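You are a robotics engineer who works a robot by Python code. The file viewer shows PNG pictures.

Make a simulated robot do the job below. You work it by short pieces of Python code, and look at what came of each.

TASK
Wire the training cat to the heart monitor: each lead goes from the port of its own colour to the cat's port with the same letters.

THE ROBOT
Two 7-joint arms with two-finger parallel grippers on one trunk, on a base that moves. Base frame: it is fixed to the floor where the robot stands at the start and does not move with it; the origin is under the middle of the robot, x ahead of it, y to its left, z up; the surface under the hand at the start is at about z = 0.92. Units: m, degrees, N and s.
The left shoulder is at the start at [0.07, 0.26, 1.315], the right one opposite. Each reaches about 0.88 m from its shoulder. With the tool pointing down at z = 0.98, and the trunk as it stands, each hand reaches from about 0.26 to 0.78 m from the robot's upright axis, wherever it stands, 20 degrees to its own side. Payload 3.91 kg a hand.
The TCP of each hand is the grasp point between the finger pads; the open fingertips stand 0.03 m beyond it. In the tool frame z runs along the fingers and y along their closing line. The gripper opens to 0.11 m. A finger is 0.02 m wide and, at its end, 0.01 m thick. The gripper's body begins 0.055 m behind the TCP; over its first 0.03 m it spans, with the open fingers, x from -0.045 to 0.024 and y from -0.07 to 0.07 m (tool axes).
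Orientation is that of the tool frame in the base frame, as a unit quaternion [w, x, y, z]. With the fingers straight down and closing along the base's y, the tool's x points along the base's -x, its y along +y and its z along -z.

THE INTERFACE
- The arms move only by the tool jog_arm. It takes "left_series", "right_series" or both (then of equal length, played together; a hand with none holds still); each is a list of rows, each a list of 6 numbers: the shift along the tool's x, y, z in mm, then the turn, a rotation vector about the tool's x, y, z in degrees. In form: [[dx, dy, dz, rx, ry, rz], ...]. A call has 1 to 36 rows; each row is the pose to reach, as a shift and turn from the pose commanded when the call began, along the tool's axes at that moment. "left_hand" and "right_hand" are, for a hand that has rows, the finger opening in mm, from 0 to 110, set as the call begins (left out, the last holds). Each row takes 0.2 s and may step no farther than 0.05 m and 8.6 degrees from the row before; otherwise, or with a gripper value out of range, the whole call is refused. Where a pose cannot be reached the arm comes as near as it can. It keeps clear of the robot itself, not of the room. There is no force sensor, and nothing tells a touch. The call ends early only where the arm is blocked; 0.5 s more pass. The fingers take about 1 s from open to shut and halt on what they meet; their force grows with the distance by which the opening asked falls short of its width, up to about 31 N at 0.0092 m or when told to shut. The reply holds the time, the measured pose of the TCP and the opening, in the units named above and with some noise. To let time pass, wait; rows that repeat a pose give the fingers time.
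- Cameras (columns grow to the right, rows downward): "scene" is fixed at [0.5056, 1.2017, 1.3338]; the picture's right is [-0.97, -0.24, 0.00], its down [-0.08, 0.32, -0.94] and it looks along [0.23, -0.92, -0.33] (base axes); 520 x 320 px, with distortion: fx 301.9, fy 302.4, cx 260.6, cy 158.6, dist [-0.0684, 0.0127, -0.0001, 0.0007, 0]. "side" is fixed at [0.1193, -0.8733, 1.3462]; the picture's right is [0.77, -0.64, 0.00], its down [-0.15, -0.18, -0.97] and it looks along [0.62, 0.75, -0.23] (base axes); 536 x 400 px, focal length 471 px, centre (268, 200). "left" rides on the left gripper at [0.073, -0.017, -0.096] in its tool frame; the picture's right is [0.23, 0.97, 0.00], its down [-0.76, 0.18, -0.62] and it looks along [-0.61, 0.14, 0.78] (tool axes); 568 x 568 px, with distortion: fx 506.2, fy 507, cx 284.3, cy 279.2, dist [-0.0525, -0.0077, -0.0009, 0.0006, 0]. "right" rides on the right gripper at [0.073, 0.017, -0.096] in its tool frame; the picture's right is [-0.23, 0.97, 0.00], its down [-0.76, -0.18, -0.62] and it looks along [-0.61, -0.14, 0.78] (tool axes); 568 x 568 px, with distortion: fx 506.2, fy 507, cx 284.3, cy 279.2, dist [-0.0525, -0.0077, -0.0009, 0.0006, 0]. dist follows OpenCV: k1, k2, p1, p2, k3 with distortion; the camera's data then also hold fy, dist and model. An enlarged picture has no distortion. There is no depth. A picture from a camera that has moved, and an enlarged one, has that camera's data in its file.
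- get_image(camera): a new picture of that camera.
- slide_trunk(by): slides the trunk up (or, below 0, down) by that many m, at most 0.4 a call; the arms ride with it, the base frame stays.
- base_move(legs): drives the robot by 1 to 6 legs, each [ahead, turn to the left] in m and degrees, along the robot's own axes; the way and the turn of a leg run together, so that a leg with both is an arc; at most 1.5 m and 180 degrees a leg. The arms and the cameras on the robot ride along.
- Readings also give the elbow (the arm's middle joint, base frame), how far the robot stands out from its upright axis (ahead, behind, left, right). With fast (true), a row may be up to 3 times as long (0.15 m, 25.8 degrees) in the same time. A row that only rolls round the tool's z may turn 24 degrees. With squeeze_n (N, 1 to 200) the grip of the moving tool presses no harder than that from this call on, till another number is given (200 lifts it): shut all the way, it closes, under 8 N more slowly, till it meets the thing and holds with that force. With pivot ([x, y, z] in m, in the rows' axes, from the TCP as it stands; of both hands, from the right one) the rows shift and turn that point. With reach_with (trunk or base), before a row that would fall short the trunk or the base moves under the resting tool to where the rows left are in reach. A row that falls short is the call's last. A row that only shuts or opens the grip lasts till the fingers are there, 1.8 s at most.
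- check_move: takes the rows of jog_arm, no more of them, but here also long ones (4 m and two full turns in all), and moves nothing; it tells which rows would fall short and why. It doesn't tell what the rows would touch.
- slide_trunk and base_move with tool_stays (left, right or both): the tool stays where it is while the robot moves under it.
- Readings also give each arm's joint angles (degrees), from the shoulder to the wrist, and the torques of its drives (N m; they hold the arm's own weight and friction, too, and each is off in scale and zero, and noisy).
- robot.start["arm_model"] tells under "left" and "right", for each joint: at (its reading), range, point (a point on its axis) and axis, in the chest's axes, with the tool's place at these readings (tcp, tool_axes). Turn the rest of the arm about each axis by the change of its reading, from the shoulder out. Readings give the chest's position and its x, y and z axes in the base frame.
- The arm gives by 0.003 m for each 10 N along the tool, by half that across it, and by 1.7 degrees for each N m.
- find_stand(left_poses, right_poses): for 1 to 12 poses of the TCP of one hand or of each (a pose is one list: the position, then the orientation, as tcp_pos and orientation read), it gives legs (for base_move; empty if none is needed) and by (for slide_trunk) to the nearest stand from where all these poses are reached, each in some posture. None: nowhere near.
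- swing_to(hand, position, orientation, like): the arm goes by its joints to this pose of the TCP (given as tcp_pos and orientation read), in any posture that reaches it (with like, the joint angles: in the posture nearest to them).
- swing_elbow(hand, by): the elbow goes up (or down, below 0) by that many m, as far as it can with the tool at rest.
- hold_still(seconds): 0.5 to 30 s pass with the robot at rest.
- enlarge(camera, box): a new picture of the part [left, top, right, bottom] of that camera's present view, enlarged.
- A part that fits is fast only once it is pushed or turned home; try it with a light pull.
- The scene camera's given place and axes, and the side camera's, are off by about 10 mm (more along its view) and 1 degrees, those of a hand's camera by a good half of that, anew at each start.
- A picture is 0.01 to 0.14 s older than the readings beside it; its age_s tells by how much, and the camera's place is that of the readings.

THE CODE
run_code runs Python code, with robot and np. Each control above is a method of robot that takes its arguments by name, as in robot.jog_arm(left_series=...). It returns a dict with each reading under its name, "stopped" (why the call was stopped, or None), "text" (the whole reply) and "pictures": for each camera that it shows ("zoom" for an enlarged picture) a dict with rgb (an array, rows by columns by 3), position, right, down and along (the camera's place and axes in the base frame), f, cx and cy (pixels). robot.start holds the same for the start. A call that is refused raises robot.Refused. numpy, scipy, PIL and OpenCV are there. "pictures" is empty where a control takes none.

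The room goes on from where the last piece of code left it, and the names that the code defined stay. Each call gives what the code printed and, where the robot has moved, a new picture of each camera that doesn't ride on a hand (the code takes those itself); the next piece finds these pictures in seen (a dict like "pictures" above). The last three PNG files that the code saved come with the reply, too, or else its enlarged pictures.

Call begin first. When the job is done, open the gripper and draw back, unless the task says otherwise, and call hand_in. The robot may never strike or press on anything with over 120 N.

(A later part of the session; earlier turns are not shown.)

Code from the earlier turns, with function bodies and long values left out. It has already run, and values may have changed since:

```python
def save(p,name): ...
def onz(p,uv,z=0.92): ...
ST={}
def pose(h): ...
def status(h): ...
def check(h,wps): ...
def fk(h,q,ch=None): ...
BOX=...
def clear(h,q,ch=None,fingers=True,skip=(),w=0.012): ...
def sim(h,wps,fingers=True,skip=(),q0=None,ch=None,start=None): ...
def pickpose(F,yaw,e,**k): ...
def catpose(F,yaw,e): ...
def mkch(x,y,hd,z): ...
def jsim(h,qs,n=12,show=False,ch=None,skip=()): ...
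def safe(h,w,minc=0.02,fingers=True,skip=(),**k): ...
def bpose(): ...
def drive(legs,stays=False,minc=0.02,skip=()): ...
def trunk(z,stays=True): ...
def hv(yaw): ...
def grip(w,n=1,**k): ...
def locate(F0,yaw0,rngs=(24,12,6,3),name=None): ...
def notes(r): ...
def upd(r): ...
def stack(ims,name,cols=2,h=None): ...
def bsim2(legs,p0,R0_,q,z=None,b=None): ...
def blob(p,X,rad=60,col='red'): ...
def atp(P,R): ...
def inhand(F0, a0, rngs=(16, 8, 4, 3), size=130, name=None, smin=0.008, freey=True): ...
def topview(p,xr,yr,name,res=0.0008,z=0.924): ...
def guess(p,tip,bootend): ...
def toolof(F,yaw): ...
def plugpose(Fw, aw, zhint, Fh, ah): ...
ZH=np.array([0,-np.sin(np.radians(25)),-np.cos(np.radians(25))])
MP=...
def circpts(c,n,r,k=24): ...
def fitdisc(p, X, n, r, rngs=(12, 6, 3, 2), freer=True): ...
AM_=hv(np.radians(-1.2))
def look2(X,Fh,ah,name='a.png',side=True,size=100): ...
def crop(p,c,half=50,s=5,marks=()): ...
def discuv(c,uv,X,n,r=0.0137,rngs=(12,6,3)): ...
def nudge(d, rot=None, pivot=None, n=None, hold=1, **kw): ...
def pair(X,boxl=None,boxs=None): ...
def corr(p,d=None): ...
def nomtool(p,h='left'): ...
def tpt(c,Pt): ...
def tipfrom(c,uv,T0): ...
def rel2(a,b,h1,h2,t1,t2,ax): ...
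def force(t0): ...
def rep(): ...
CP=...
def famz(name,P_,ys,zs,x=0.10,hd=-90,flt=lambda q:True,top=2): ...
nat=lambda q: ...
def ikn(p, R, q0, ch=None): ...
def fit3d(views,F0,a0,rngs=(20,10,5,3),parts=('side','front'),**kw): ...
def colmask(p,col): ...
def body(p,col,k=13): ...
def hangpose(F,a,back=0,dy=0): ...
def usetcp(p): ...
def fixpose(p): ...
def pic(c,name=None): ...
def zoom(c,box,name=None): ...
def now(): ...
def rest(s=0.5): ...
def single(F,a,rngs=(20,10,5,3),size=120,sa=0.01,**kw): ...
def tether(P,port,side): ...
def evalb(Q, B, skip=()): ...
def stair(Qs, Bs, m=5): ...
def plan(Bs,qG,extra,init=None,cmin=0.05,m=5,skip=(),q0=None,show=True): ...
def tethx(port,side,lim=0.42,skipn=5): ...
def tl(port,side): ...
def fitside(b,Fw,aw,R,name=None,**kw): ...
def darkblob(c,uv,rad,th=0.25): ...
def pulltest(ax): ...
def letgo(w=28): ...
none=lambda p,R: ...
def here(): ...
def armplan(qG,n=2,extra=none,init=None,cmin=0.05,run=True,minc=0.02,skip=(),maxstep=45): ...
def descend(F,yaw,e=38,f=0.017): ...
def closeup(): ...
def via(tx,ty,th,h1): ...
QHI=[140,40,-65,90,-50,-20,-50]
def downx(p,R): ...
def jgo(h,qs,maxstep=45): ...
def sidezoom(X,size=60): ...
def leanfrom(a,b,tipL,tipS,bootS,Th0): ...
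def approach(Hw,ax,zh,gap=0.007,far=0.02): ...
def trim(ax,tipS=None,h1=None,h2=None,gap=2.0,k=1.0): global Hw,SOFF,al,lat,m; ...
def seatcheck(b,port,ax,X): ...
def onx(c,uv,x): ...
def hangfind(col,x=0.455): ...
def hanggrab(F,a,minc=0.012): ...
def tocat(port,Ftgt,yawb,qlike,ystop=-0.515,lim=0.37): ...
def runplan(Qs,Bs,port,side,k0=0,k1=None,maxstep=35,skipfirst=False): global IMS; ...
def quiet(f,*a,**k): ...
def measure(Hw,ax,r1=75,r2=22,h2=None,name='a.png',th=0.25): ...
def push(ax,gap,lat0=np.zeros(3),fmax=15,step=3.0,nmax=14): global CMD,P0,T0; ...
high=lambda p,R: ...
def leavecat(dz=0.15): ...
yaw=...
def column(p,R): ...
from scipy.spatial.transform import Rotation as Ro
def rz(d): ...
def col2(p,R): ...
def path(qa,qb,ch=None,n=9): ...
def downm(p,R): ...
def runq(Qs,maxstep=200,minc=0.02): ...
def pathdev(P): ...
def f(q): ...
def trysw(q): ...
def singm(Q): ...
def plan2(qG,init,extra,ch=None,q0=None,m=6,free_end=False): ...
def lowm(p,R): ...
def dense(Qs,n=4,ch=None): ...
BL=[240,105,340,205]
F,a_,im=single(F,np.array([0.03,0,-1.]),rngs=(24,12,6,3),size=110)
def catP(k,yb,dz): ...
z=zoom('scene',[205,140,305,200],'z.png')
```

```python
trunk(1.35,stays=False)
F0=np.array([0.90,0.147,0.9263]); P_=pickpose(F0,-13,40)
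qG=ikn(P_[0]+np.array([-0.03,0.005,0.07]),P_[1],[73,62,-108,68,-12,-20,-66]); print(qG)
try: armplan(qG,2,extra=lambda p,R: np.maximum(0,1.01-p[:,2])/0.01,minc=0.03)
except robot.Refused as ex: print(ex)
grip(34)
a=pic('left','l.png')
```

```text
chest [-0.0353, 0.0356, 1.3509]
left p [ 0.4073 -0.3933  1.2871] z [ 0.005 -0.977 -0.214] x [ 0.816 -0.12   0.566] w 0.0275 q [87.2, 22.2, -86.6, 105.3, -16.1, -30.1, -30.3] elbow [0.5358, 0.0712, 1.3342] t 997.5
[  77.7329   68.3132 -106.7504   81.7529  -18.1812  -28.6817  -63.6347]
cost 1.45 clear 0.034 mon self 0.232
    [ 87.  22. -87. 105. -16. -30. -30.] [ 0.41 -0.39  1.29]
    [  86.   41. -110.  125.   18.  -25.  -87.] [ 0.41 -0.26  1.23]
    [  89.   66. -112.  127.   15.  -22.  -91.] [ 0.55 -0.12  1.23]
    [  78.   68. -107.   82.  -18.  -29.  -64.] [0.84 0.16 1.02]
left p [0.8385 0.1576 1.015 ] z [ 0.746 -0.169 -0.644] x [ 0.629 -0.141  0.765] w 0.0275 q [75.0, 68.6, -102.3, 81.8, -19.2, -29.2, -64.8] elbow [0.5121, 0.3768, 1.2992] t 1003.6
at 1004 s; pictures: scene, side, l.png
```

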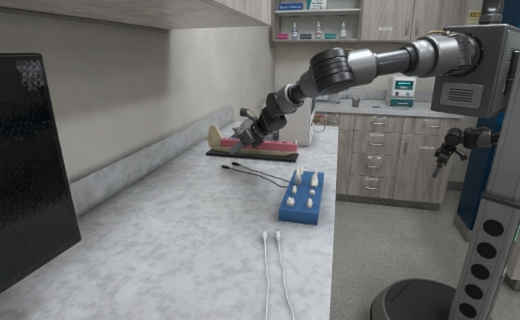

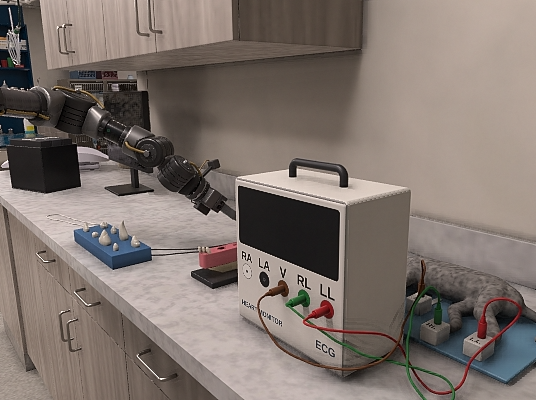

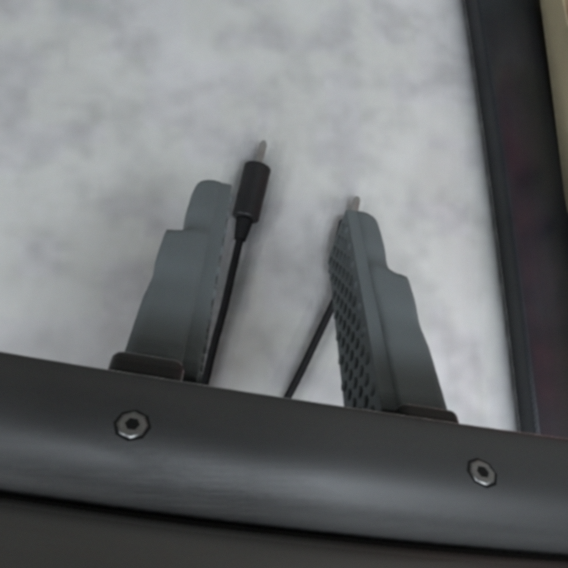

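```python
F0,y0=guess(corr(a),(264,141),(240,240)); print(F0,y0)
out=locate(F0,y0,rngs=(14,8,4,3),name='a.png'); print(out[:2] if isinstance(out,tuple) else out)
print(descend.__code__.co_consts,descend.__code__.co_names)
```

```text
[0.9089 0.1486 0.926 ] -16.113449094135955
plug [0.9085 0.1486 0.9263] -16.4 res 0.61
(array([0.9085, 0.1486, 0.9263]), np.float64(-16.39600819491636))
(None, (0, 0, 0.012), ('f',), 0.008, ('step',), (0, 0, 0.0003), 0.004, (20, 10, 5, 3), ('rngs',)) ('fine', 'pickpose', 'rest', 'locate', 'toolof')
at 1004 s; pictures: a.png
```

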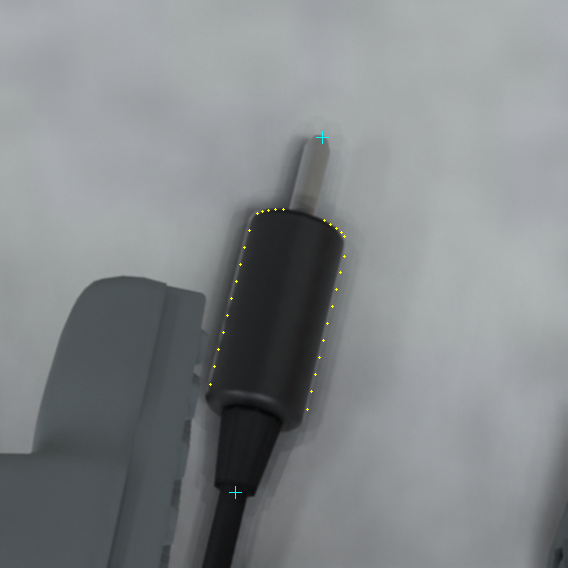

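```python
F,yaw=out
grip(27)
P_=pickpose(F,yaw,40,f=0.0175)
print(safe('left',[(P_[0]+np.array([0,0,0.03]),P_[1])],minc=0.005,step=0.02))
F,yaw=locate(F,yaw,rngs=(14,8,4,3))
out=descend(F,yaw,40,0.0175); print(out)
zoom('left',[200,110,380,290],'z.png')
```

```text
Traceback (most recent call last):
  File "code211", line 1, in <module>
    F,yaw=out
    ^^^^^
ValueError: too many values to unpack (expected 2)
at 1004 s; pictures: none, as the robot has not moved
```

```python
F,yaw=out[:2]
grip(27)
P_=pickpose(F,yaw,40,f=0.0175)
print(safe('left',[(P_[0]+np.array([0,0,0.03]),P_[1])],minc=0.005,step=0.02))
F,yaw=locate(F,yaw,rngs=(14,8,4,3))[:2]
out=descend(F,yaw,40,0.0175); print(out if out is None else out[:2])
zoom('left',[200,110,380,290],'z.png')
```

```text
sim: clear (0.03, 'counter', 'grip') err 0.0 margin 43 q [  70.   62. -104.   65.  -12.  -17.  -69.]
left p [0.8746 0.1588 0.979 ] z [ 0.734 -0.223 -0.641] x [ 0.613 -0.186  0.767] w 0.0269 q [70.4, 62.6, -103.5, 66.5, -11.9, -17.6, -69.7] elbow [0.5214, 0.344, 1.2779] t 1006.0
True
plug [0.9091 0.1486 0.9263] -16.5 res 0.24
fine err mm [ 0.9 -1.5 -0.3] deg [-0.02 -0.23  0.19] w 0.0269
fine err mm [ 0.1  2.  -0.3] deg [-0.02 -0.23  0.19] w 0.0269
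plug [0.9096 0.1498 0.9263] -16.2 res 0.61
ahead of corner 18.1 side -0.8 up 5.8 dyaw 0.1
(array([0.9096, 0.1498, 0.9263]), np.float64(-16.22349802260779))
at 1009 s; pictures: scene, side, z.png
```

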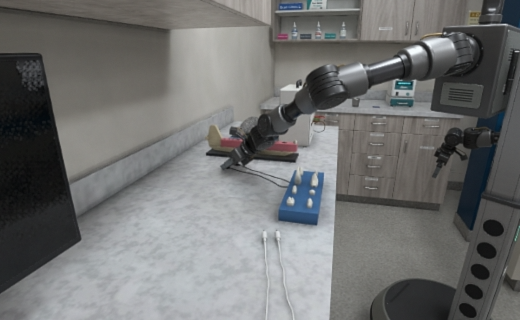

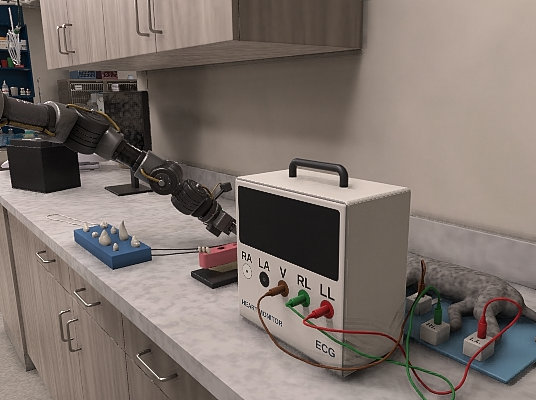

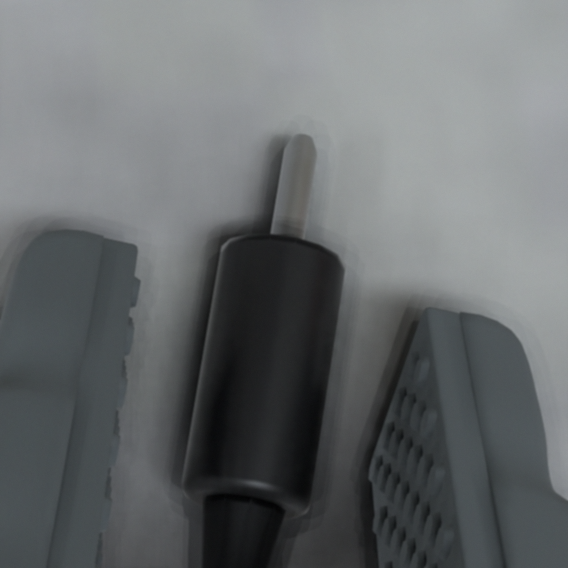

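```python
closeup()
p,R=pose('left')
print(safe('left',[(p+np.array([-0.01,0,0.04]),R),(np.array([0.80,0.15,1.08]),R)],minc=0.0,step=0.02))
pic('left','l.png')
trunk(1.42,stays=False)
p,R=pose('left')
def ry(R,d): return R@Ro.from_euler('y',d,degrees=True).as_matrix()
W=[(np.array([0.73,0.13,1.25]),rz(-15)@ry(R,5)),(np.array([0.66,0.12,1.43]),rz(-30)@ry(R,25)),(np.array([0.62,0.10,1.58]),rz(-40)@ry(R,42)),(np.array([0.60,0.07,1.72]),rz(-45)@ry(R,55))]
for i in range(1,5): print(np.round(W[i-1][1][:,2],2),end=' '); sim('left',W[:i])
check('left',W)
```

```text
0.0119
0.0113
sim: clear (0.041, 'counter', 'grip') err 0.0 margin 44 q [ 81.  75. -98.  96. -30. -33. -64.]
left p [0.8002 0.1498 1.0822] z [ 0.733 -0.214 -0.645] x [ 0.62  -0.18   0.764] w 0.0113 q [82.6, 75.4, -99.5, 96.4, -30.4, -33.2, -63.2] elbow [0.4931, 0.413, 1.3288] t 1014.4
True
chest [-0.0345, 0.0354, 1.4193]
left p [0.7988 0.1492 1.1524] z [ 0.733 -0.214 -0.645] x [ 0.62  -0.18   0.764] w 0.0113 q [83.6, 75.3, -101.1, 96.4, -30.0, -33.2, -63.0] elbow [0.494, 0.4109, 1.4002] t 1015.9
[ 0.7  -0.42 -0.58] sim: clear (0.036, 'cab', 'grip') err 0.0 margin 29 q [ 92.  86. -95. 115. -38. -28. -69.]
[ 0.67 -0.7  -0.26] sim: clear (0.02, 'cab', 'grip') err 0.0 margin 16 q [105.  96. -81. 128. -40. -15. -72.]
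[ 0.56 -0.83  0.03] sim: clear (0.02, 'cab', 'grip') err 0.0 margin 16 q [114.  93. -71. 125. -38.  -6. -68.]
[ 0.47 -0.85  0.26] sim: clear (0.02, 'cab', 'grip') err 0.0 margin 16 q [121.  80. -65. 116. -38.  -6. -65.]
every row is in reach
at 1017 s; pictures: scene, side, l.png
```

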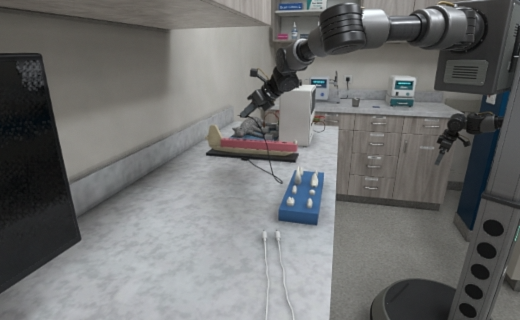

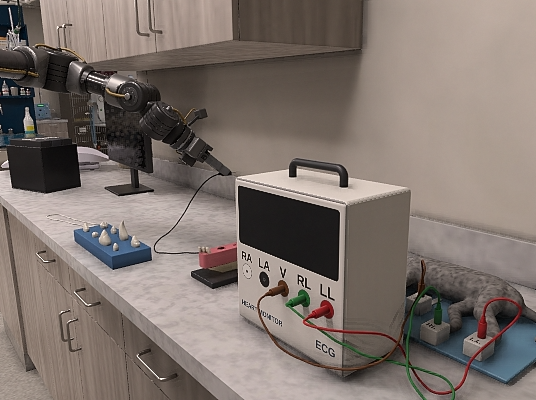

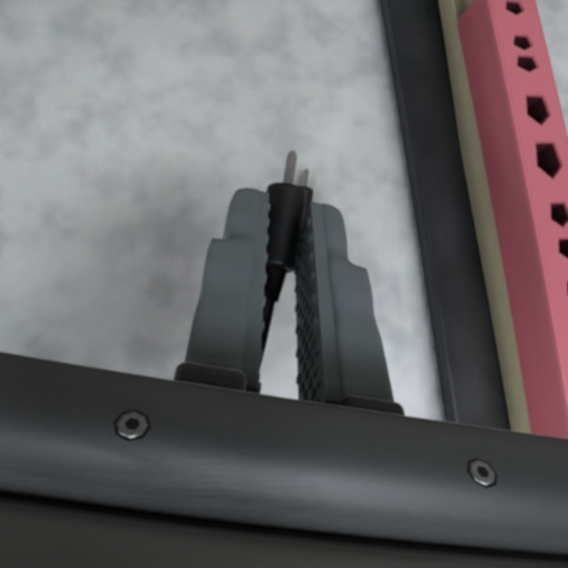

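```python
W=[(np.array([0.70,0.12,1.25]),rz(-20)@ry(R,5)),(np.array([0.64,0.10,1.42]),rz(-35)@ry(R,22)),(np.array([0.61,0.09,1.58]),rz(-42)@ry(R,40)),(np.array([0.59,0.05,1.73]),rz(-48)@ry(R,55))]
for i in range(1,5): sim('left',W[:i])
ims=[]
for w in W:
    if not safe('left',[w],minc=0.025,step=0.015,astep=3): break
    ims.append(zoom('scene',[180,40,360,220])['rgb'])
stack(ims,'s.png',cols=2)
```

```text
sim: clear (0.053, 'cab', 'grip') err 0.0 margin 24 q [ 92.  88. -95. 120. -37. -27. -71.]
sim: clear (0.042, 'cab', 'grip') err 0.0 margin 15 q [105.  95. -81. 129. -42. -12. -71.]
sim: clear (0.042, 'cab', 'grip') err 0.0 margin 15 q [115.  92. -70. 126. -41.  -4. -66.]
sim: clear (0.042, 'cab', 'grip') err 0.0 margin 15 q [121.  78. -64. 115. -38.  -5. -64.]
sim: clear (0.053, 'cab', 'grip') err 0.0 margin 24 q [ 92.  88. -95. 120. -37. -27. -71.]
left p [0.6999 0.1195 1.2489] z [ 0.66  -0.48  -0.578] x [ 0.465 -0.344  0.816] w 0.0113 q [90.5, 87.8, -93.0, 119.4, -37.5, -26.9, -70.9] elbow [0.4427, 0.4715, 1.4179] t 1019.0
sim: clear (0.043, 'cab', 'grip') err 0.0 margin 15 q [103.  95. -79. 129. -42. -12. -71.]
left p [0.6408 0.1008 1.421 ] z [ 0.591 -0.746 -0.306] x [ 0.192 -0.239  0.952] w 0.0113 q [99.1, 95.4, -76.0, 128.9, -40.5, -11.3, -71.5] elbow [0.4017, 0.5034, 1.4281] t 1022.5
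sim: clear (0.064, 'cab', 'grip') err 0.0 margin 15 q [109.  92. -65. 126. -41.  -4. -66.]
left p [0.6087 0.0911 1.5794] z [ 0.53  -0.848 -0.009] x [ 0.003 -0.008  1.   ] w 0.0113 q [105.8, 91.7, -61.3, 126.1, -41.1, -4.3, -66.0] elbow [0.419, 0.4954, 1.4406] t 1025.3
sim: clear (0.096, 'cab', 'grip') err 0.0 margin 20 q [114.  77. -55. 115. -41.  -6. -64.]
left p [0.5902 0.0504 1.7302] z [ 0.422 -0.868  0.261] x [-0.109  0.237  0.965] w 0.0113 q [111.5, 76.3, -51.9, 114.7, -41.5, -6.3, -64.6] elbow [0.4755, 0.4298, 1.4814] t 1028.5
at 1029 s; pictures: scene, side, s.png
```

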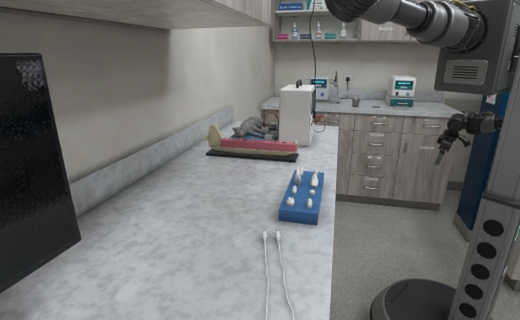

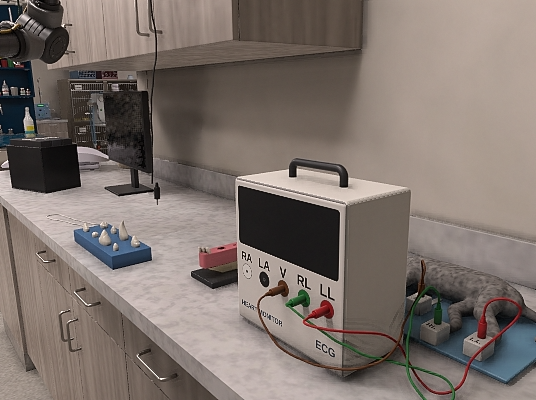

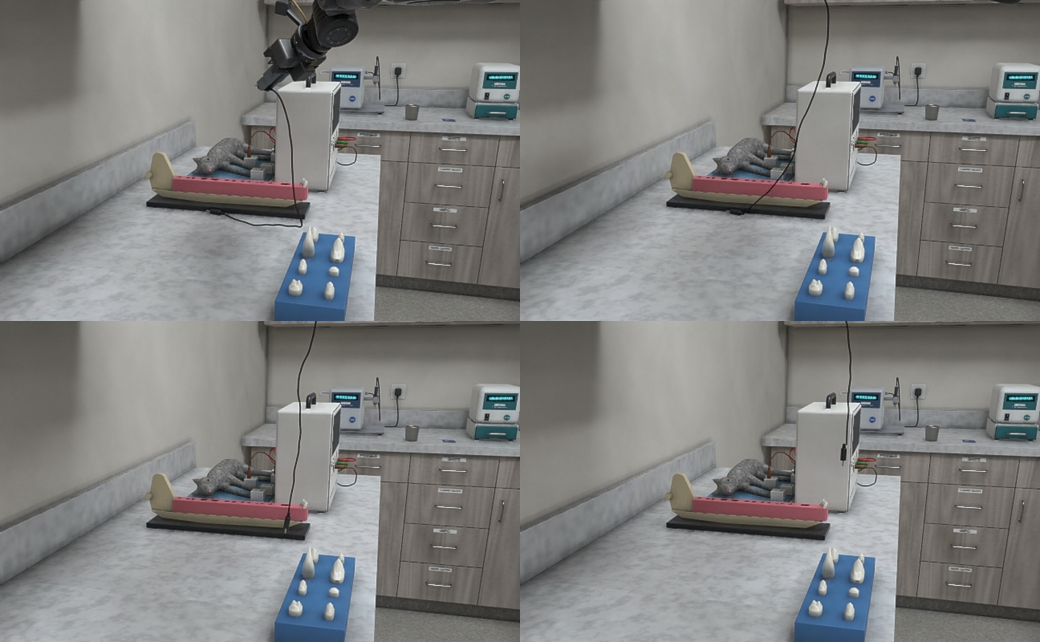

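```python
rest(4)
qa=np.array(ST['left_joint angles']); print(np.round(path(qa,QHI,None,6),2).tolist())
c=jsim('left',[QHI])
ok=False
if c>0.05:
    try: ok=jgo('left',[QHI],20)
    except robot.Refused as ex: print(ex)
if ok:
    print(drive(via(-0.136,-0.178,-45,-88)))
```

```text
[[0.59, 0.05, 1.73], [0.59, 0.02, 1.77], [0.57, -0.01, 1.81], [0.55, -0.04, 1.85], [0.52, -0.07, 1.89], [0.48, -0.1, 1.93]]
jsim (0.107, 'cab', 'grip') self 0.229 lo [ 0.16 -0.14  1.36] hi [0.62 0.5  1.99]
left p [ 0.4845 -0.1023  1.9315] z [ 0.397 -0.842  0.366] x [-0.024  0.39   0.921] w 0.0113 q [138.4, 39.2, -62.0, 89.8, -51.6, -21.0, -51.0] elbow [0.4638, 0.2566, 1.6593] t 1038.8
legs [[0.0, -51.0], [0.324, 0.0], [0.0, 43.0], [-0.16, 0.0]]
bsim (0.061, 'rear', 'upper', 'R', -45) end [ -0.136  -0.178 -45.   ] err 0 q [138.  39. -62.  90. -52. -21. -51.]
base [ -0.1403  -0.1783 -46.2   ] [-0.1402, -0.1741, 1.4196]
left p [ 0.3475 -0.391   1.9319] z [ 0.258 -0.894  0.366] x [0.034 0.387 0.922] w 0.0113 q [138.4, 39.3, -61.9, 89.9, -51.7, -21.1, -51.0] elbow [0.3901, -0.0357, 1.6609] t 1047.0
True
at 1047 s; pictures: scene, side
```

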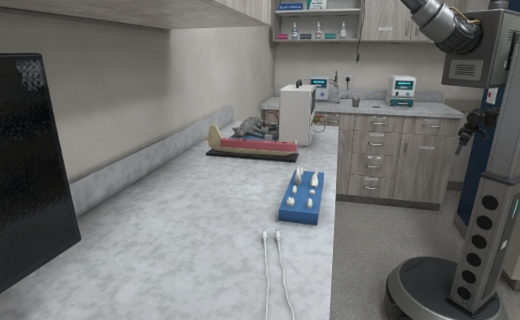

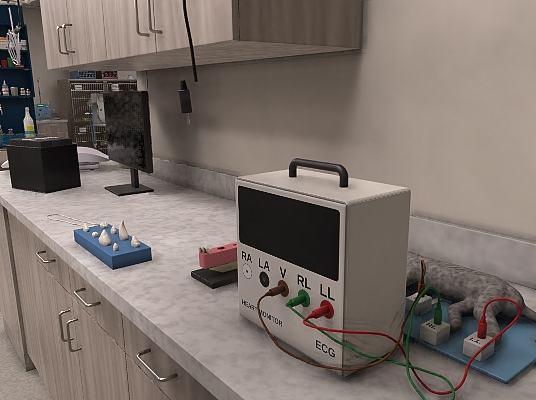

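```python
rest(12)
b=zoom('side',[120,20,300,155],'b.png')
```

```text
at 1062 s; pictures: scene, side, b.png
```

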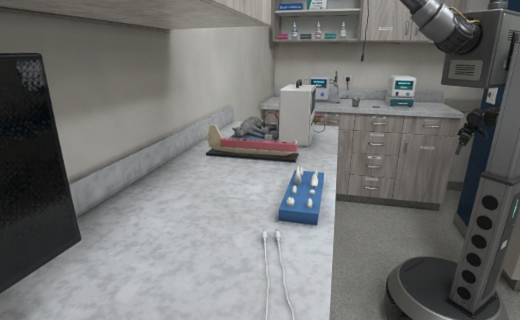

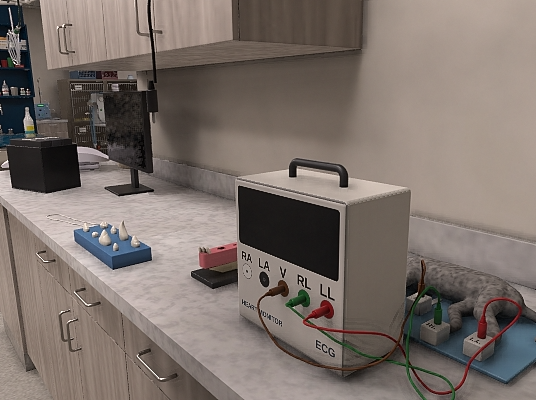

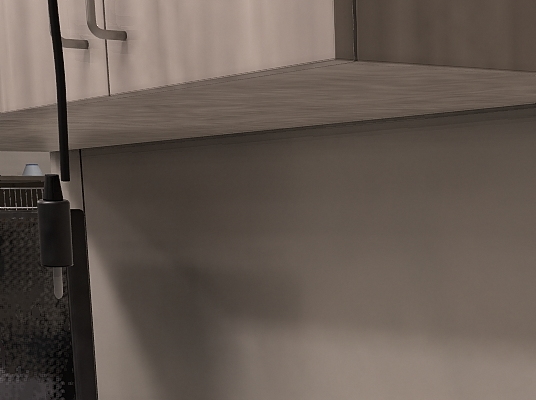

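```python
Fh=np.array([0.005,0,0.040]); ah=np.array([np.sin(np.radians(39)),0,np.cos(np.radians(39))])
BOX['plugs']=([0.515,-0.47,0.92],[0.6,-0.32,1.04])
PG=plugpose(np.array([0.49,-0.275,1.075]),AM_,ZH,Fh,ah)
qG=ikn(*PG,[60,50,-98,124,-18,-100,-21]); print(qG,clear('left',qG))
out=plan([here()]*4,qG,downm,cmin=0.04,show=False); Qs=out[0]
for q in Qs: print(np.round(q),np.round(fk('left',q)[0],2),singm(q).round(2))
print(jsim('left',list(Qs[1:])))
```

```text
[ 53.977   61.7925 -92.576  131.3691  -4.9415 -90.8307 -37.0972] (0.063, 'plugs', 'grip')
cost 0.65 clear 0.048 plugs self 0.205
[138.  39. -62.  90. -52. -21. -51.] [ 0.35 -0.39  1.93] [[1.17 0.85 0.72]]
[116.  37. -71. 105. -39. -38. -47.] [ 0.39 -0.54  1.71] [[1.23 1.01 0.99]]
[ 94.  38. -79. 118. -27. -55. -43.] [ 0.38 -0.57  1.46] [[1.26 1.14 1.21]]
[ 73.  45. -87. 128. -16. -72. -40.] [ 0.39 -0.48  1.25] [[1.22 1.19 1.35]]
[ 54.  62. -93. 131.  -5. -91. -37.] [ 0.46 -0.27  1.09] [[1.11 1.11 1.41]]
jsim (0.063, 'plugs', 'grip') self 0.195 lo [ 0.09 -0.61  1.06] hi [0.54 0.12 1.99]
0.063
at 1062 s; pictures: none, as the robot has not moved
```

```python
ok=False
try: ok=jgo('left',list(Qs[1:]),25)
except robot.Refused as ex: print(ex)
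if ok:
    rest(2)
    PG=plugpose(np.array([0.525,-0.285,1.027]),AM_,ZH,Fh,ah)
    print(safe('left',[PG],minc=0.01,step=0.015)); rest(1)
    a=zoom('left',BL); b=zoom('side',sidezoom(tpt(a,Fh),72)); save(a,'a.png'); save(b,'b.png')
```

```text
it found no way there; nothing moved
at 1073 s; pictures: scene, side
```

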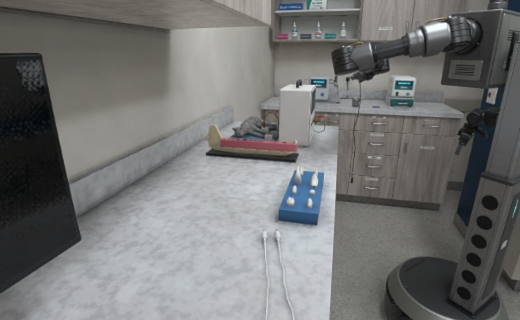

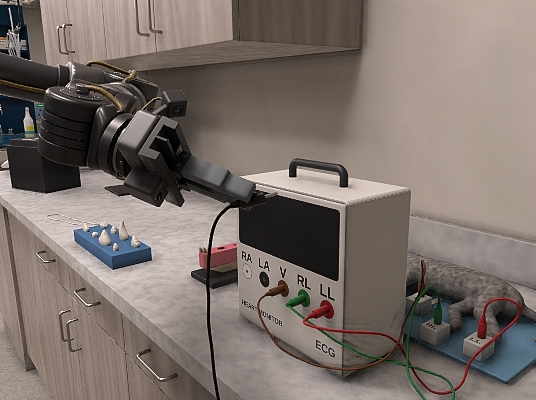

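```python
status('left')
qa=np.array(ST['left_joint angles'])
W=dense([qa,qG],5)
sim('left',W); check('left',W)
PG=plugpose(np.array([0.525,-0.285,1.027]),AM_,ZH,Fh,ah)
sim('left',W+[PG])
if safe('left',W,minc=0.02,step=0.02,astep=4):
    rest(2)
    print(safe('left',[PG],minc=0.005,step=0.015)); rest(1)
    a=zoom('left',BL); b=zoom('side',sidezoom(tpt(a,Fh),72)); save(a,'a.png'); save(b,'b.png')
```

```text
left p [ 0.3889 -0.4824  1.2444] z [ 0.506 -0.802 -0.319] x [0.676 0.138 0.724] w 0.0113 q [70.1, 45.4, -86.7, 128.1, -5.9, -71.9, -49.9] elbow [0.4654, -0.0712, 1.3222] t 1072.7
sim: clear (0.063, 'plugs', 'grip') err 0.0 margin 13 q [ 57.  62. -96. 131.  -3. -91. -37.]
every row is in reach
sim: clear (0.019, 'plugs', 'grip') err 0.0 margin 13 q [  70.   57. -116.  120.   -9.  -82.  -20.]
sim: clear (0.063, 'plugs', 'grip') err 0.0 margin 13 q [ 57.  62. -96. 131.  -3. -91. -37.]
left p [ 0.4554 -0.263   1.0965] z [ 0.772 -0.273 -0.574] x [0.636 0.317 0.704] w 0.0113 q [34.6, 60.0, -65.3, 132.0, -16.5, -91.8, -39.4] elbow [0.4164, 0.0716, 1.2503] t 1079.8
sim: clear (0.019, 'plugs', 'grip') err 0.0 margin 18 q [  68.   56. -109.  119.  -29.  -82.   -5.]
left p [ 0.491  -0.2734  1.0476] z [ 0.769 -0.282 -0.573] x [0.638 0.313 0.703] w 0.0113 q [66.1, 54.0, -102.8, 118.9, -49.9, -82.0, 11.8] elbow [0.4586, -0.0114, 1.3136] t 1083.8
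True
at 1086 s; pictures: scene, side, a.png, b.png
```

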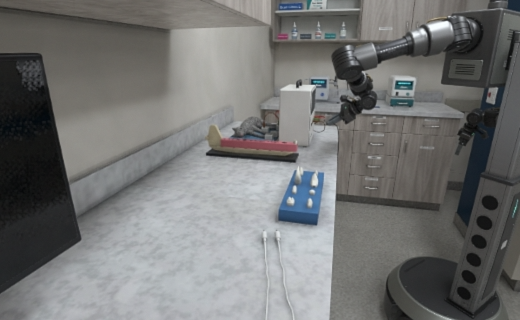

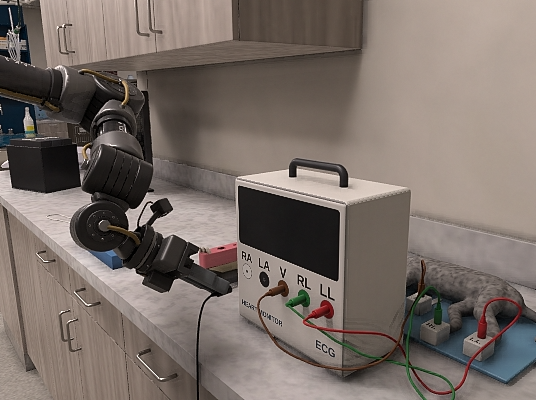

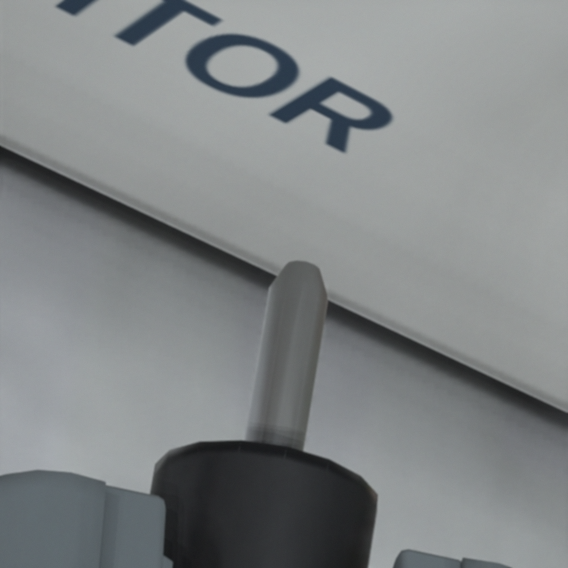

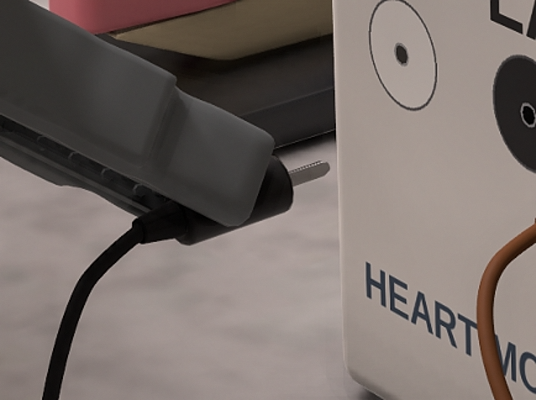

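```python
Th,ah,SOFF=leanfrom(a,b,(301,270),(328,167.5),(140,232),Fh+ah*0.014)
Fh=Th-ah*0.014; SOFF=SOFF*72/60; print(Th,ah,SOFF)
Hw=MP['LA']; BS=sidezoom(Hw)
print(approach(Hw,AM_,ZH)); status('left')
m,(al,lat)=measure(Hw,AM_)
```

```text
Th [14.6 -0.  51.2] triangulated [15.8  0.4 50.9] skew 1.08
length 49.3 angle 39.2
[ 0.0146 -0.      0.0512] [0.632 0.    0.775] [  5.8952 -11.0471]
sim: clear (0.035, 'mon', 'grip') err 0.0 margin 11 q [  88.   51. -136.  110.  -18.  -68.   -0.]
fine err mm [-1.9 -1.9  0.9] deg [ 0.02 -0.03 -0.06] w 0.0113
True
left p [ 0.5383 -0.2759  1.0472] z [ 0.771 -0.284 -0.57 ] x [0.637 0.312 0.705] w 0.0113 q [88.9, 49.0, -137.1, 113.1, -26.1, -71.7, 9.3] elbow [0.4759, -0.0485, 1.3928] t 1091.9
own tip [301. 270.] hole [231.7 113. ] | side tip [245.3 191.8] hole [268.9 200. ]
hole-tip: along 9.54 lateral [ 0.08  3.85 -5.03] skew 0.23 1.13
at 1092 s; pictures: scene, side, a.png
```

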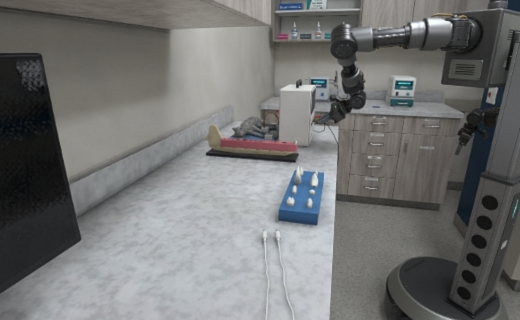

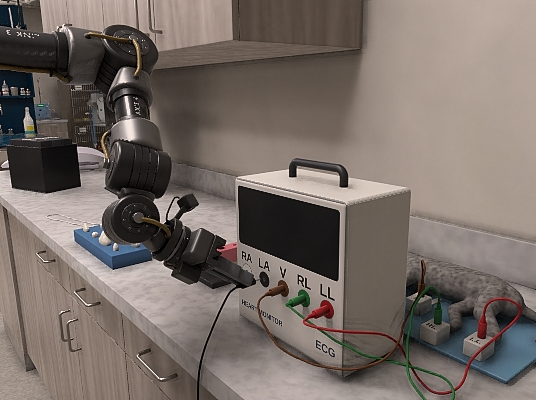

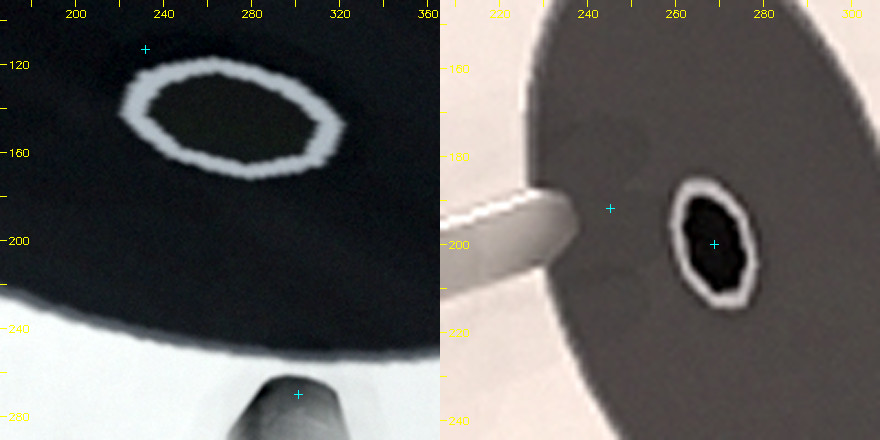

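```python
r=upd(robot.swing_elbow(hand='left',by=-0.06)); rest(1); status('left')
m,(al,lat)=measure(Hw,AM_)
```

```text
left p [ 0.538  -0.2748  1.048 ] z [ 0.769 -0.285 -0.572] x [0.639 0.312 0.703] w 0.0113 q [69.7, 59.1, -112.7, 113.3, -7.0, -73.3, -25.3] elbow [0.4604, 0.0221, 1.3338] t 1095.2
own tip [301. 270.] hole [305.5 137.7] | side tip [240.2 186.9] hole [268.9 200. ]
hole-tip: along 8.45 lateral [-0.   -0.14 -3.77] skew 0.66 1.13
at 1095 s; pictures: scene, side, a.png
```

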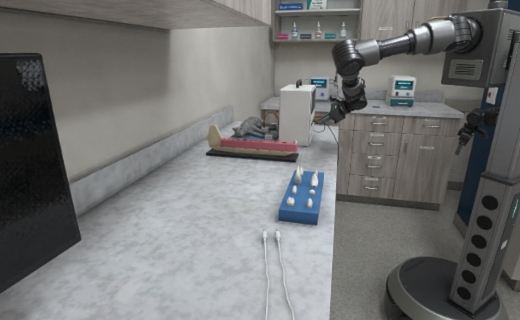

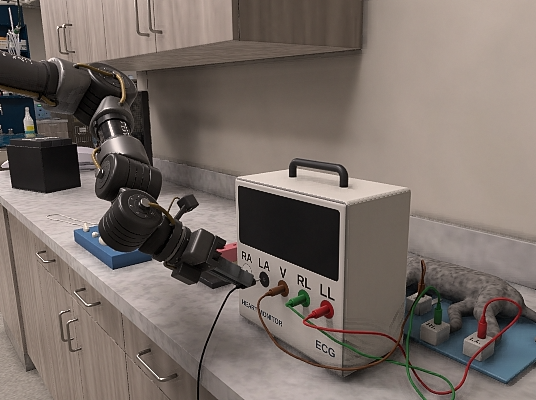

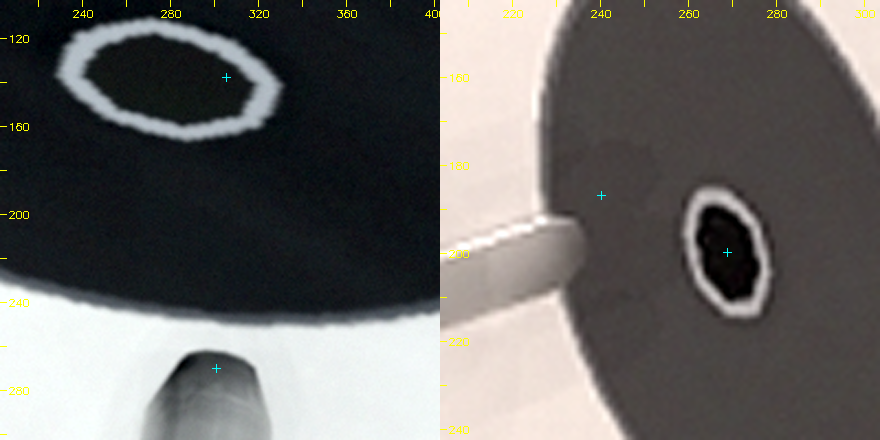

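```python
trim(AM_,tipS=(235.3,199),h1=np.array([279.5,138.5]),h2=np.array([268.8,200]),gap=2.5)
```

```text
hole-tip: along 9.09 lateral [ 0.02  1.05 -3.08] skew 0.14 0.0
nudge [ 6.6  0.9 -3.1] read [ 6.8 -0.1 -4.4] dtorque [ 0.4 -0.2 -0.2 -0.4  0.1  0.  -0. ] w 0.0113
own tip [301. 270.] hole [303.6 218. ] | side tip [263.5 210.6] hole [268.8 200. ]
hole-tip: along 2.35 lateral [0.02 1.16 1.19] skew 0.07 0.0
at 1097 s; pictures: scene, side, a.png
```

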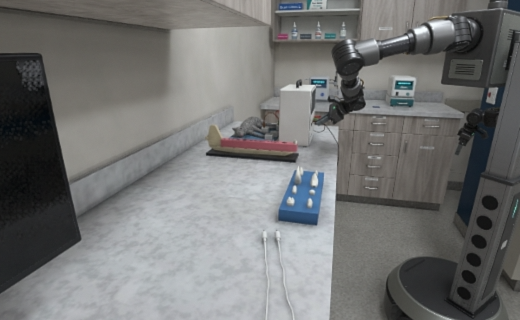

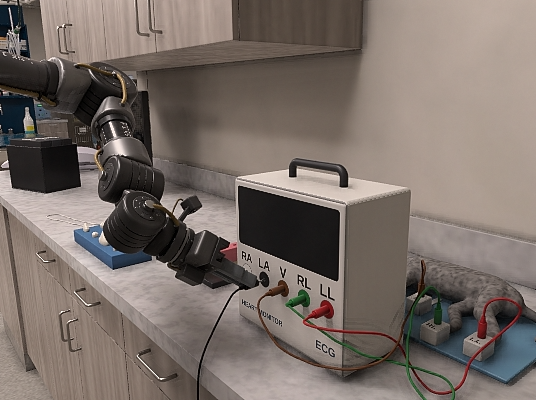

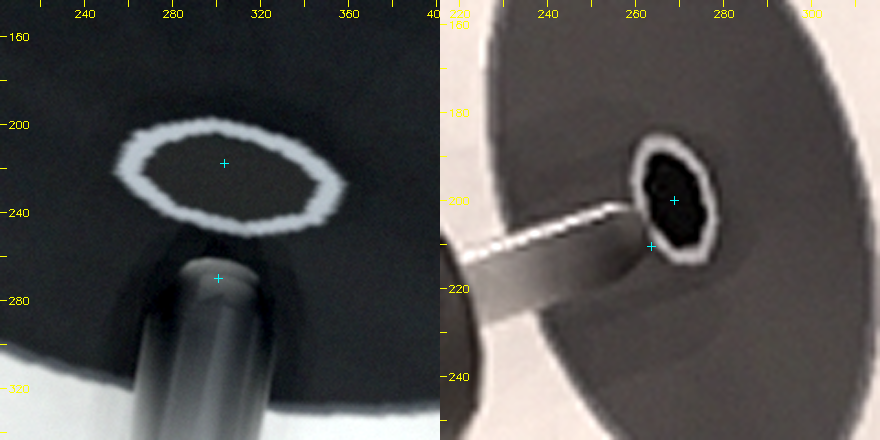

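```python
al,lat=rel2(m[0],m[1],np.array([306.5,224]),np.array([268.8,200]),np.array([301,270.]),np.array([261.5,207]),AM_)
ok=push(AM_,al,lat); print(ok)
if ok: print(pulltest(AM_))
a,b=pair(Hw,[200,100,400,300],sidezoom(Hw,90))
stack([a['rgb'],b['rgb']],'a.png'); status('left')
```

```text
hole-tip: along 2.38 lateral [0.01 0.58 0.65] skew 0.0 0.09
-1.0mm/0N 3.5mm/-0N 5.8mm/4N 6.7mm/3N 8.9mm/6N 10.1mm/9N 13.0mm/7N 13.6mm/10N 13.6mm/12N lat [-0.  -2.1  1. ] w 0.0113 elbow [0.4632, 0.0283, 1.3365] True
True
back 6.6 moved -0.1 F 5.0
back 9.9 moved -0.0 F 2.4
back 11.4 moved 0.0 F 0.5
back 12.6 moved -0.0 F -0.3
back 13.8 moved 0.0 F -1.7
True
left p [ 0.5607 -0.2765  1.0453] z [ 0.767 -0.289 -0.572] x [0.641 0.311 0.702] w 0.0113 q [70.4, 59.9, -113.0, 109.8, -5.5, -68.6, -27.1] elbow [0.4626, 0.027, 1.3376] t 1111.6
at 1112 s; pictures: scene, side, a.png
```

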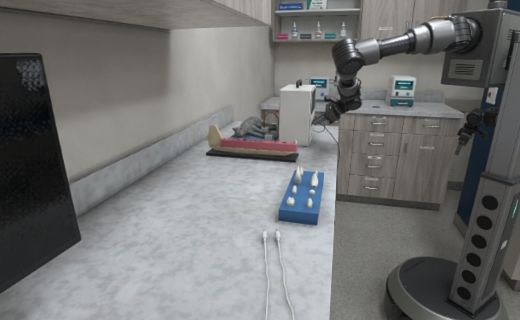

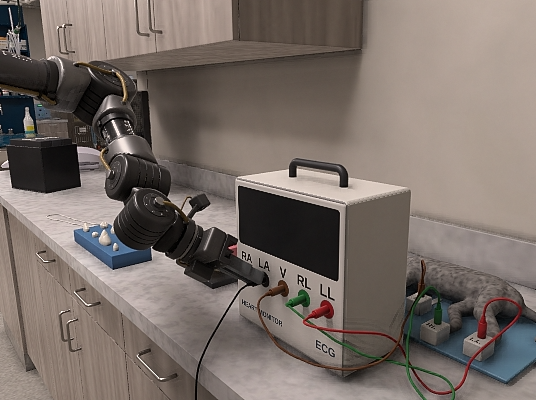

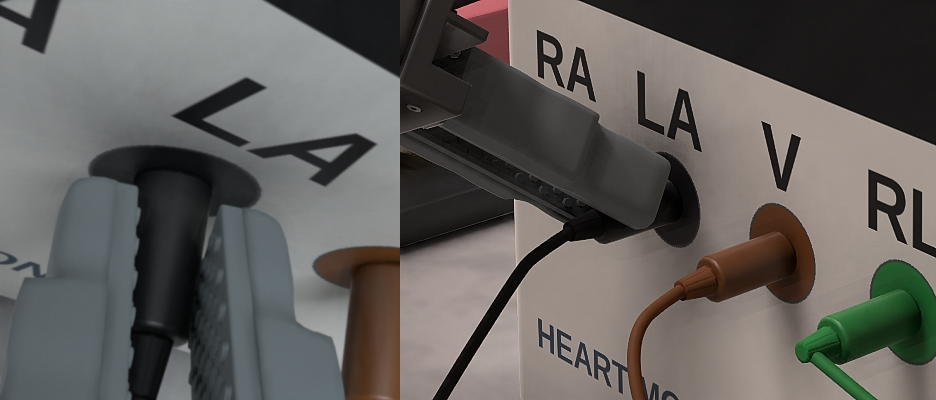

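```python
letgo(); status('left')
s=corr(pic('side','s.png'))
BOX['plugs']=([0.515,-0.47,0.92],[0.6,-0.27,1.04])
BOX['hang']=([0.425,-0.33,0.40],[0.47,-0.22,0.95]); BOX['hang2']=([0.45,-0.32,0.92],[0.6,-0.26,1.04])
for uv in ((199,380),(198,398)): print(onx(s,uv,0.45))
qH=ikn(*catpose(np.array([0.385,-0.285,0.56]),180,30),[8,22,-54,91,56,-77,45],mkch(*bpose(),1.18)); print(qH)
out=armplan(qH,3,init=[[50,38,-69,132,-15,-71,-10],[30,27,-58,119,8,-73,5],[15,21,-56,106,32,-76,28]],cmin=0.04,run=False)
```

```text
left p [ 0.5499 -0.2479  1.098 ] z [ 0.77  -0.284 -0.571] x [0.638 0.318 0.702] w 0.0281 q [69.3, 66.6, -99.2, 119.6, -30.4, -71.1, -13.9] elbow [0.457, 0.0662, 1.3575] t 1116.8
[ 0.45   -0.2938  0.9017]
[ 0.45   -0.2868  0.8652]
[  6.834   22.2019 -51.7941  91.2554  54.3466 -76.8496  44.9472]
cost 1.15 clear 0.015 mon self 0.093
    [ 69.  67. -99. 120. -30. -71. -14.] [ 0.55 -0.25  1.1 ]
    [ 61.  38. -80. 132.  -6. -69.   1.] [ 0.29 -0.5   1.23]
    [ 41.  30. -73. 119.  13. -72.  16.] [ 0.31 -0.51  1.11]
    [ 20.  22. -65. 106.  33. -76.  30.] [ 0.29 -0.45  0.96]
    [  7.  22. -52.  91.  54. -77.  45.] [ 0.37 -0.28  0.84]
at 1117 s; pictures: scene, side, s.png
```

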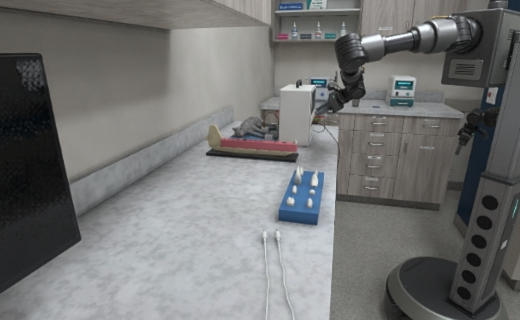

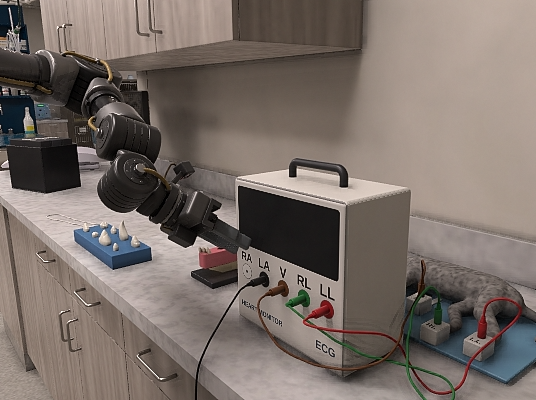

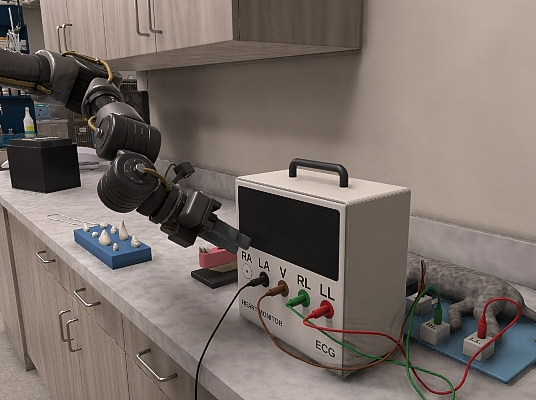

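```python
qa=np.array(ST['left_joint angles']); q1=np.array([61,38,-80,132,-6,-69,1.])
print([clear('left',qa+(q1-qa)*t) for t in (0,0.1,0.2,0.4,0.7)])
try:
    out=armplan(qH,3,init=[[61,38,-80,132,-6,-69,1],[41,30,-73,119,13,-72,16],[20,22,-65,106,33,-76,30]],cmin=0.04,run=True,minc=0.012)
except robot.Refused as ex: print(ex)
BOX.pop('hang');BOX.pop('hang2')
qa=np.array(ST['left_joint angles'])
if np.abs(qa-qH).max()<15:
    print(clear('left',qa,mkch(*bpose(),1.18)))
    trunk(1.18,stays=False); grip(60); rest(2)
    a=pic('left','l.png')
```

```text
[(0.011, 'mon', 'grip'), (0.033, 'hang2', 'grip'), (0.04, 'plugs', 'grip'), (0.078, 'plugs', 'grip'), (0.153, 'mon', 'fore')]
cost 1.15 clear 0.015 mon self 0.093
    [ 69.  67. -99. 120. -30. -71. -14.] [ 0.55 -0.25  1.1 ]
    [ 61.  38. -80. 132.  -6. -69.   1.] [ 0.29 -0.5   1.23]
    [ 41.  30. -73. 119.  13. -72.  16.] [ 0.31 -0.51  1.11]
    [ 20.  22. -65. 106.  33. -76.  30.] [ 0.29 -0.45  0.96]
    [  7.  22. -52.  91.  54. -77.  45.] [ 0.37 -0.28  0.84]
left p [ 0.3681 -0.2834  0.8375] z [ 0.499  0.002 -0.867] x [-0.867  0.001 -0.499] w 0.0281 q [6.7, 21.8, -51.6, 91.2, 55.6, -76.7, 43.6] elbow [0.2262, -0.0095, 1.066] t 1122.7
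(0.067, 'handles', 'grip')
chest [-0.1402, -0.1756, 1.1811]
left p [ 0.3676 -0.2825  0.5977] z [ 0.502 -0.001 -0.865] x [-0.865  0.002 -0.502] w 0.0281 q [6.5, 21.5, -51.2, 90.9, 55.7, -76.3, 43.1] elbow [0.2235, -0.0082, 0.8285] t 1126.2
at 1129 s; pictures: scene, side, l.png
```

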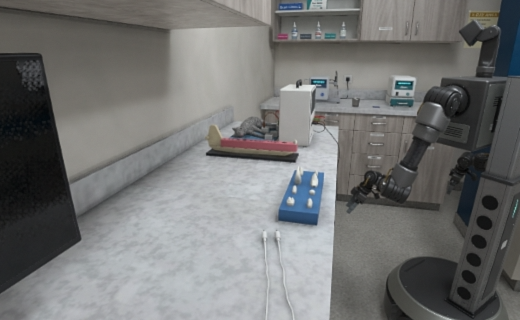

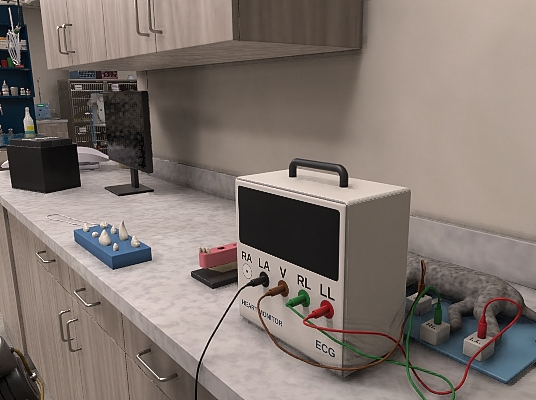

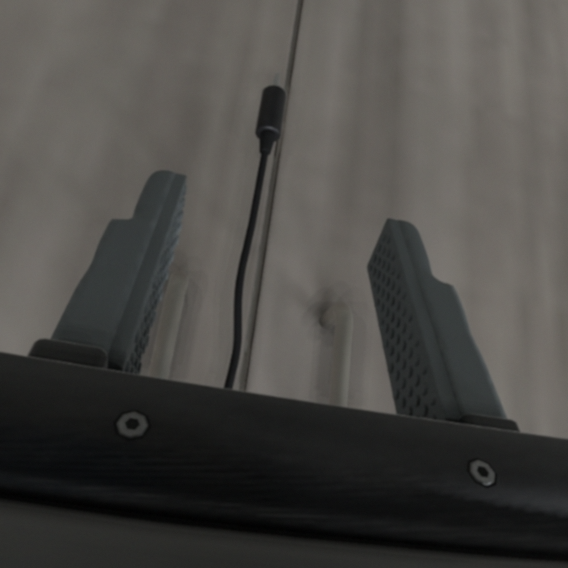

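```python
F=onx(corr(a),(271,111),0.45)+np.array([0,0,-0.0135]); print(F)
F,a_,im=single(F,np.array([0.03,0,-1.]),rngs=(20,12,6,3),size=110)
stack([im],'a.png',cols=1)
for back in (0.025,0): sim('left',[hangpose(F,a_,back)])
```

```text
[ 0.45   -0.2866  0.4585]
plug F [ 0.4494 -0.2864  0.4617] a [ 0.032 -0.    -0.999] res 0.18
  in tool [ -3.5  -4.3 157.3] angle 28.1 want [ 4.9  0.  39.7]
sim: clear (0.04, 'handles', 'grip') err 0.0 margin 35 q [  7.  12. -36.  63.  31. -52.  56.]
sim: clear (0.015, 'handles', 'grip') err 0.0 margin 35 q [  9.  12. -33.  60.  28. -51.  56.]
at 1129 s; pictures: a.png
```

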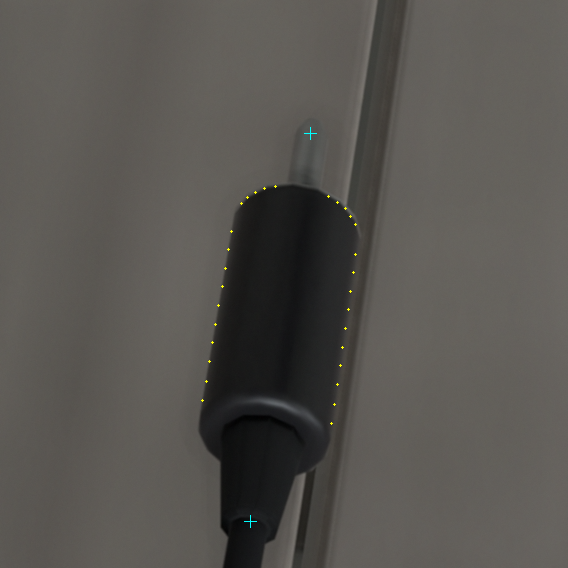

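```python
out=hanggrab(F,a_)
print(out)
```

```text
sim: clear (0.04, 'handles', 'grip') err 0.0 margin 35 q [  7.  12. -36.  63.  31. -52.  56.]
plug F [ 0.4483 -0.2866  0.4644] a [ 0.036  0.003 -0.999] res 0.13
  in tool [-15.7  -0.7  51.5] angle 30.7 want [ 4.9  0.  39.7]
fine err mm [ 0.   0.  -1.3] deg [ 0.1  -0.2   0.32] w 0.0342
plug F [ 0.447  -0.2871  0.4649] a [ 0.034  0.005 -0.999] res 0.18
  in tool [ 5.1 -0.4 37.6] angle 31.3 want [ 4.9  0.  39.7]
nudge [-1.3 -0.4  1.6] read [-0.9 -2.3  1.9] dtorque [ 0.  -0.4 -0.3  0.1  0.1 -0.  -0.1] w 0.0342
plug F [ 0.4469 -0.2881  0.4647] a [ 0.033  0.005 -0.999] res 0.19
  in tool [ 5.6  0.9 39.8] angle 31.4 want [ 4.9  0.  39.7]
(array([0.0056, 0.0008, 0.0398]), array([0.5203, 0.0024, 0.854 ]))
at 1138 s; pictures: scene, side, a.png
```

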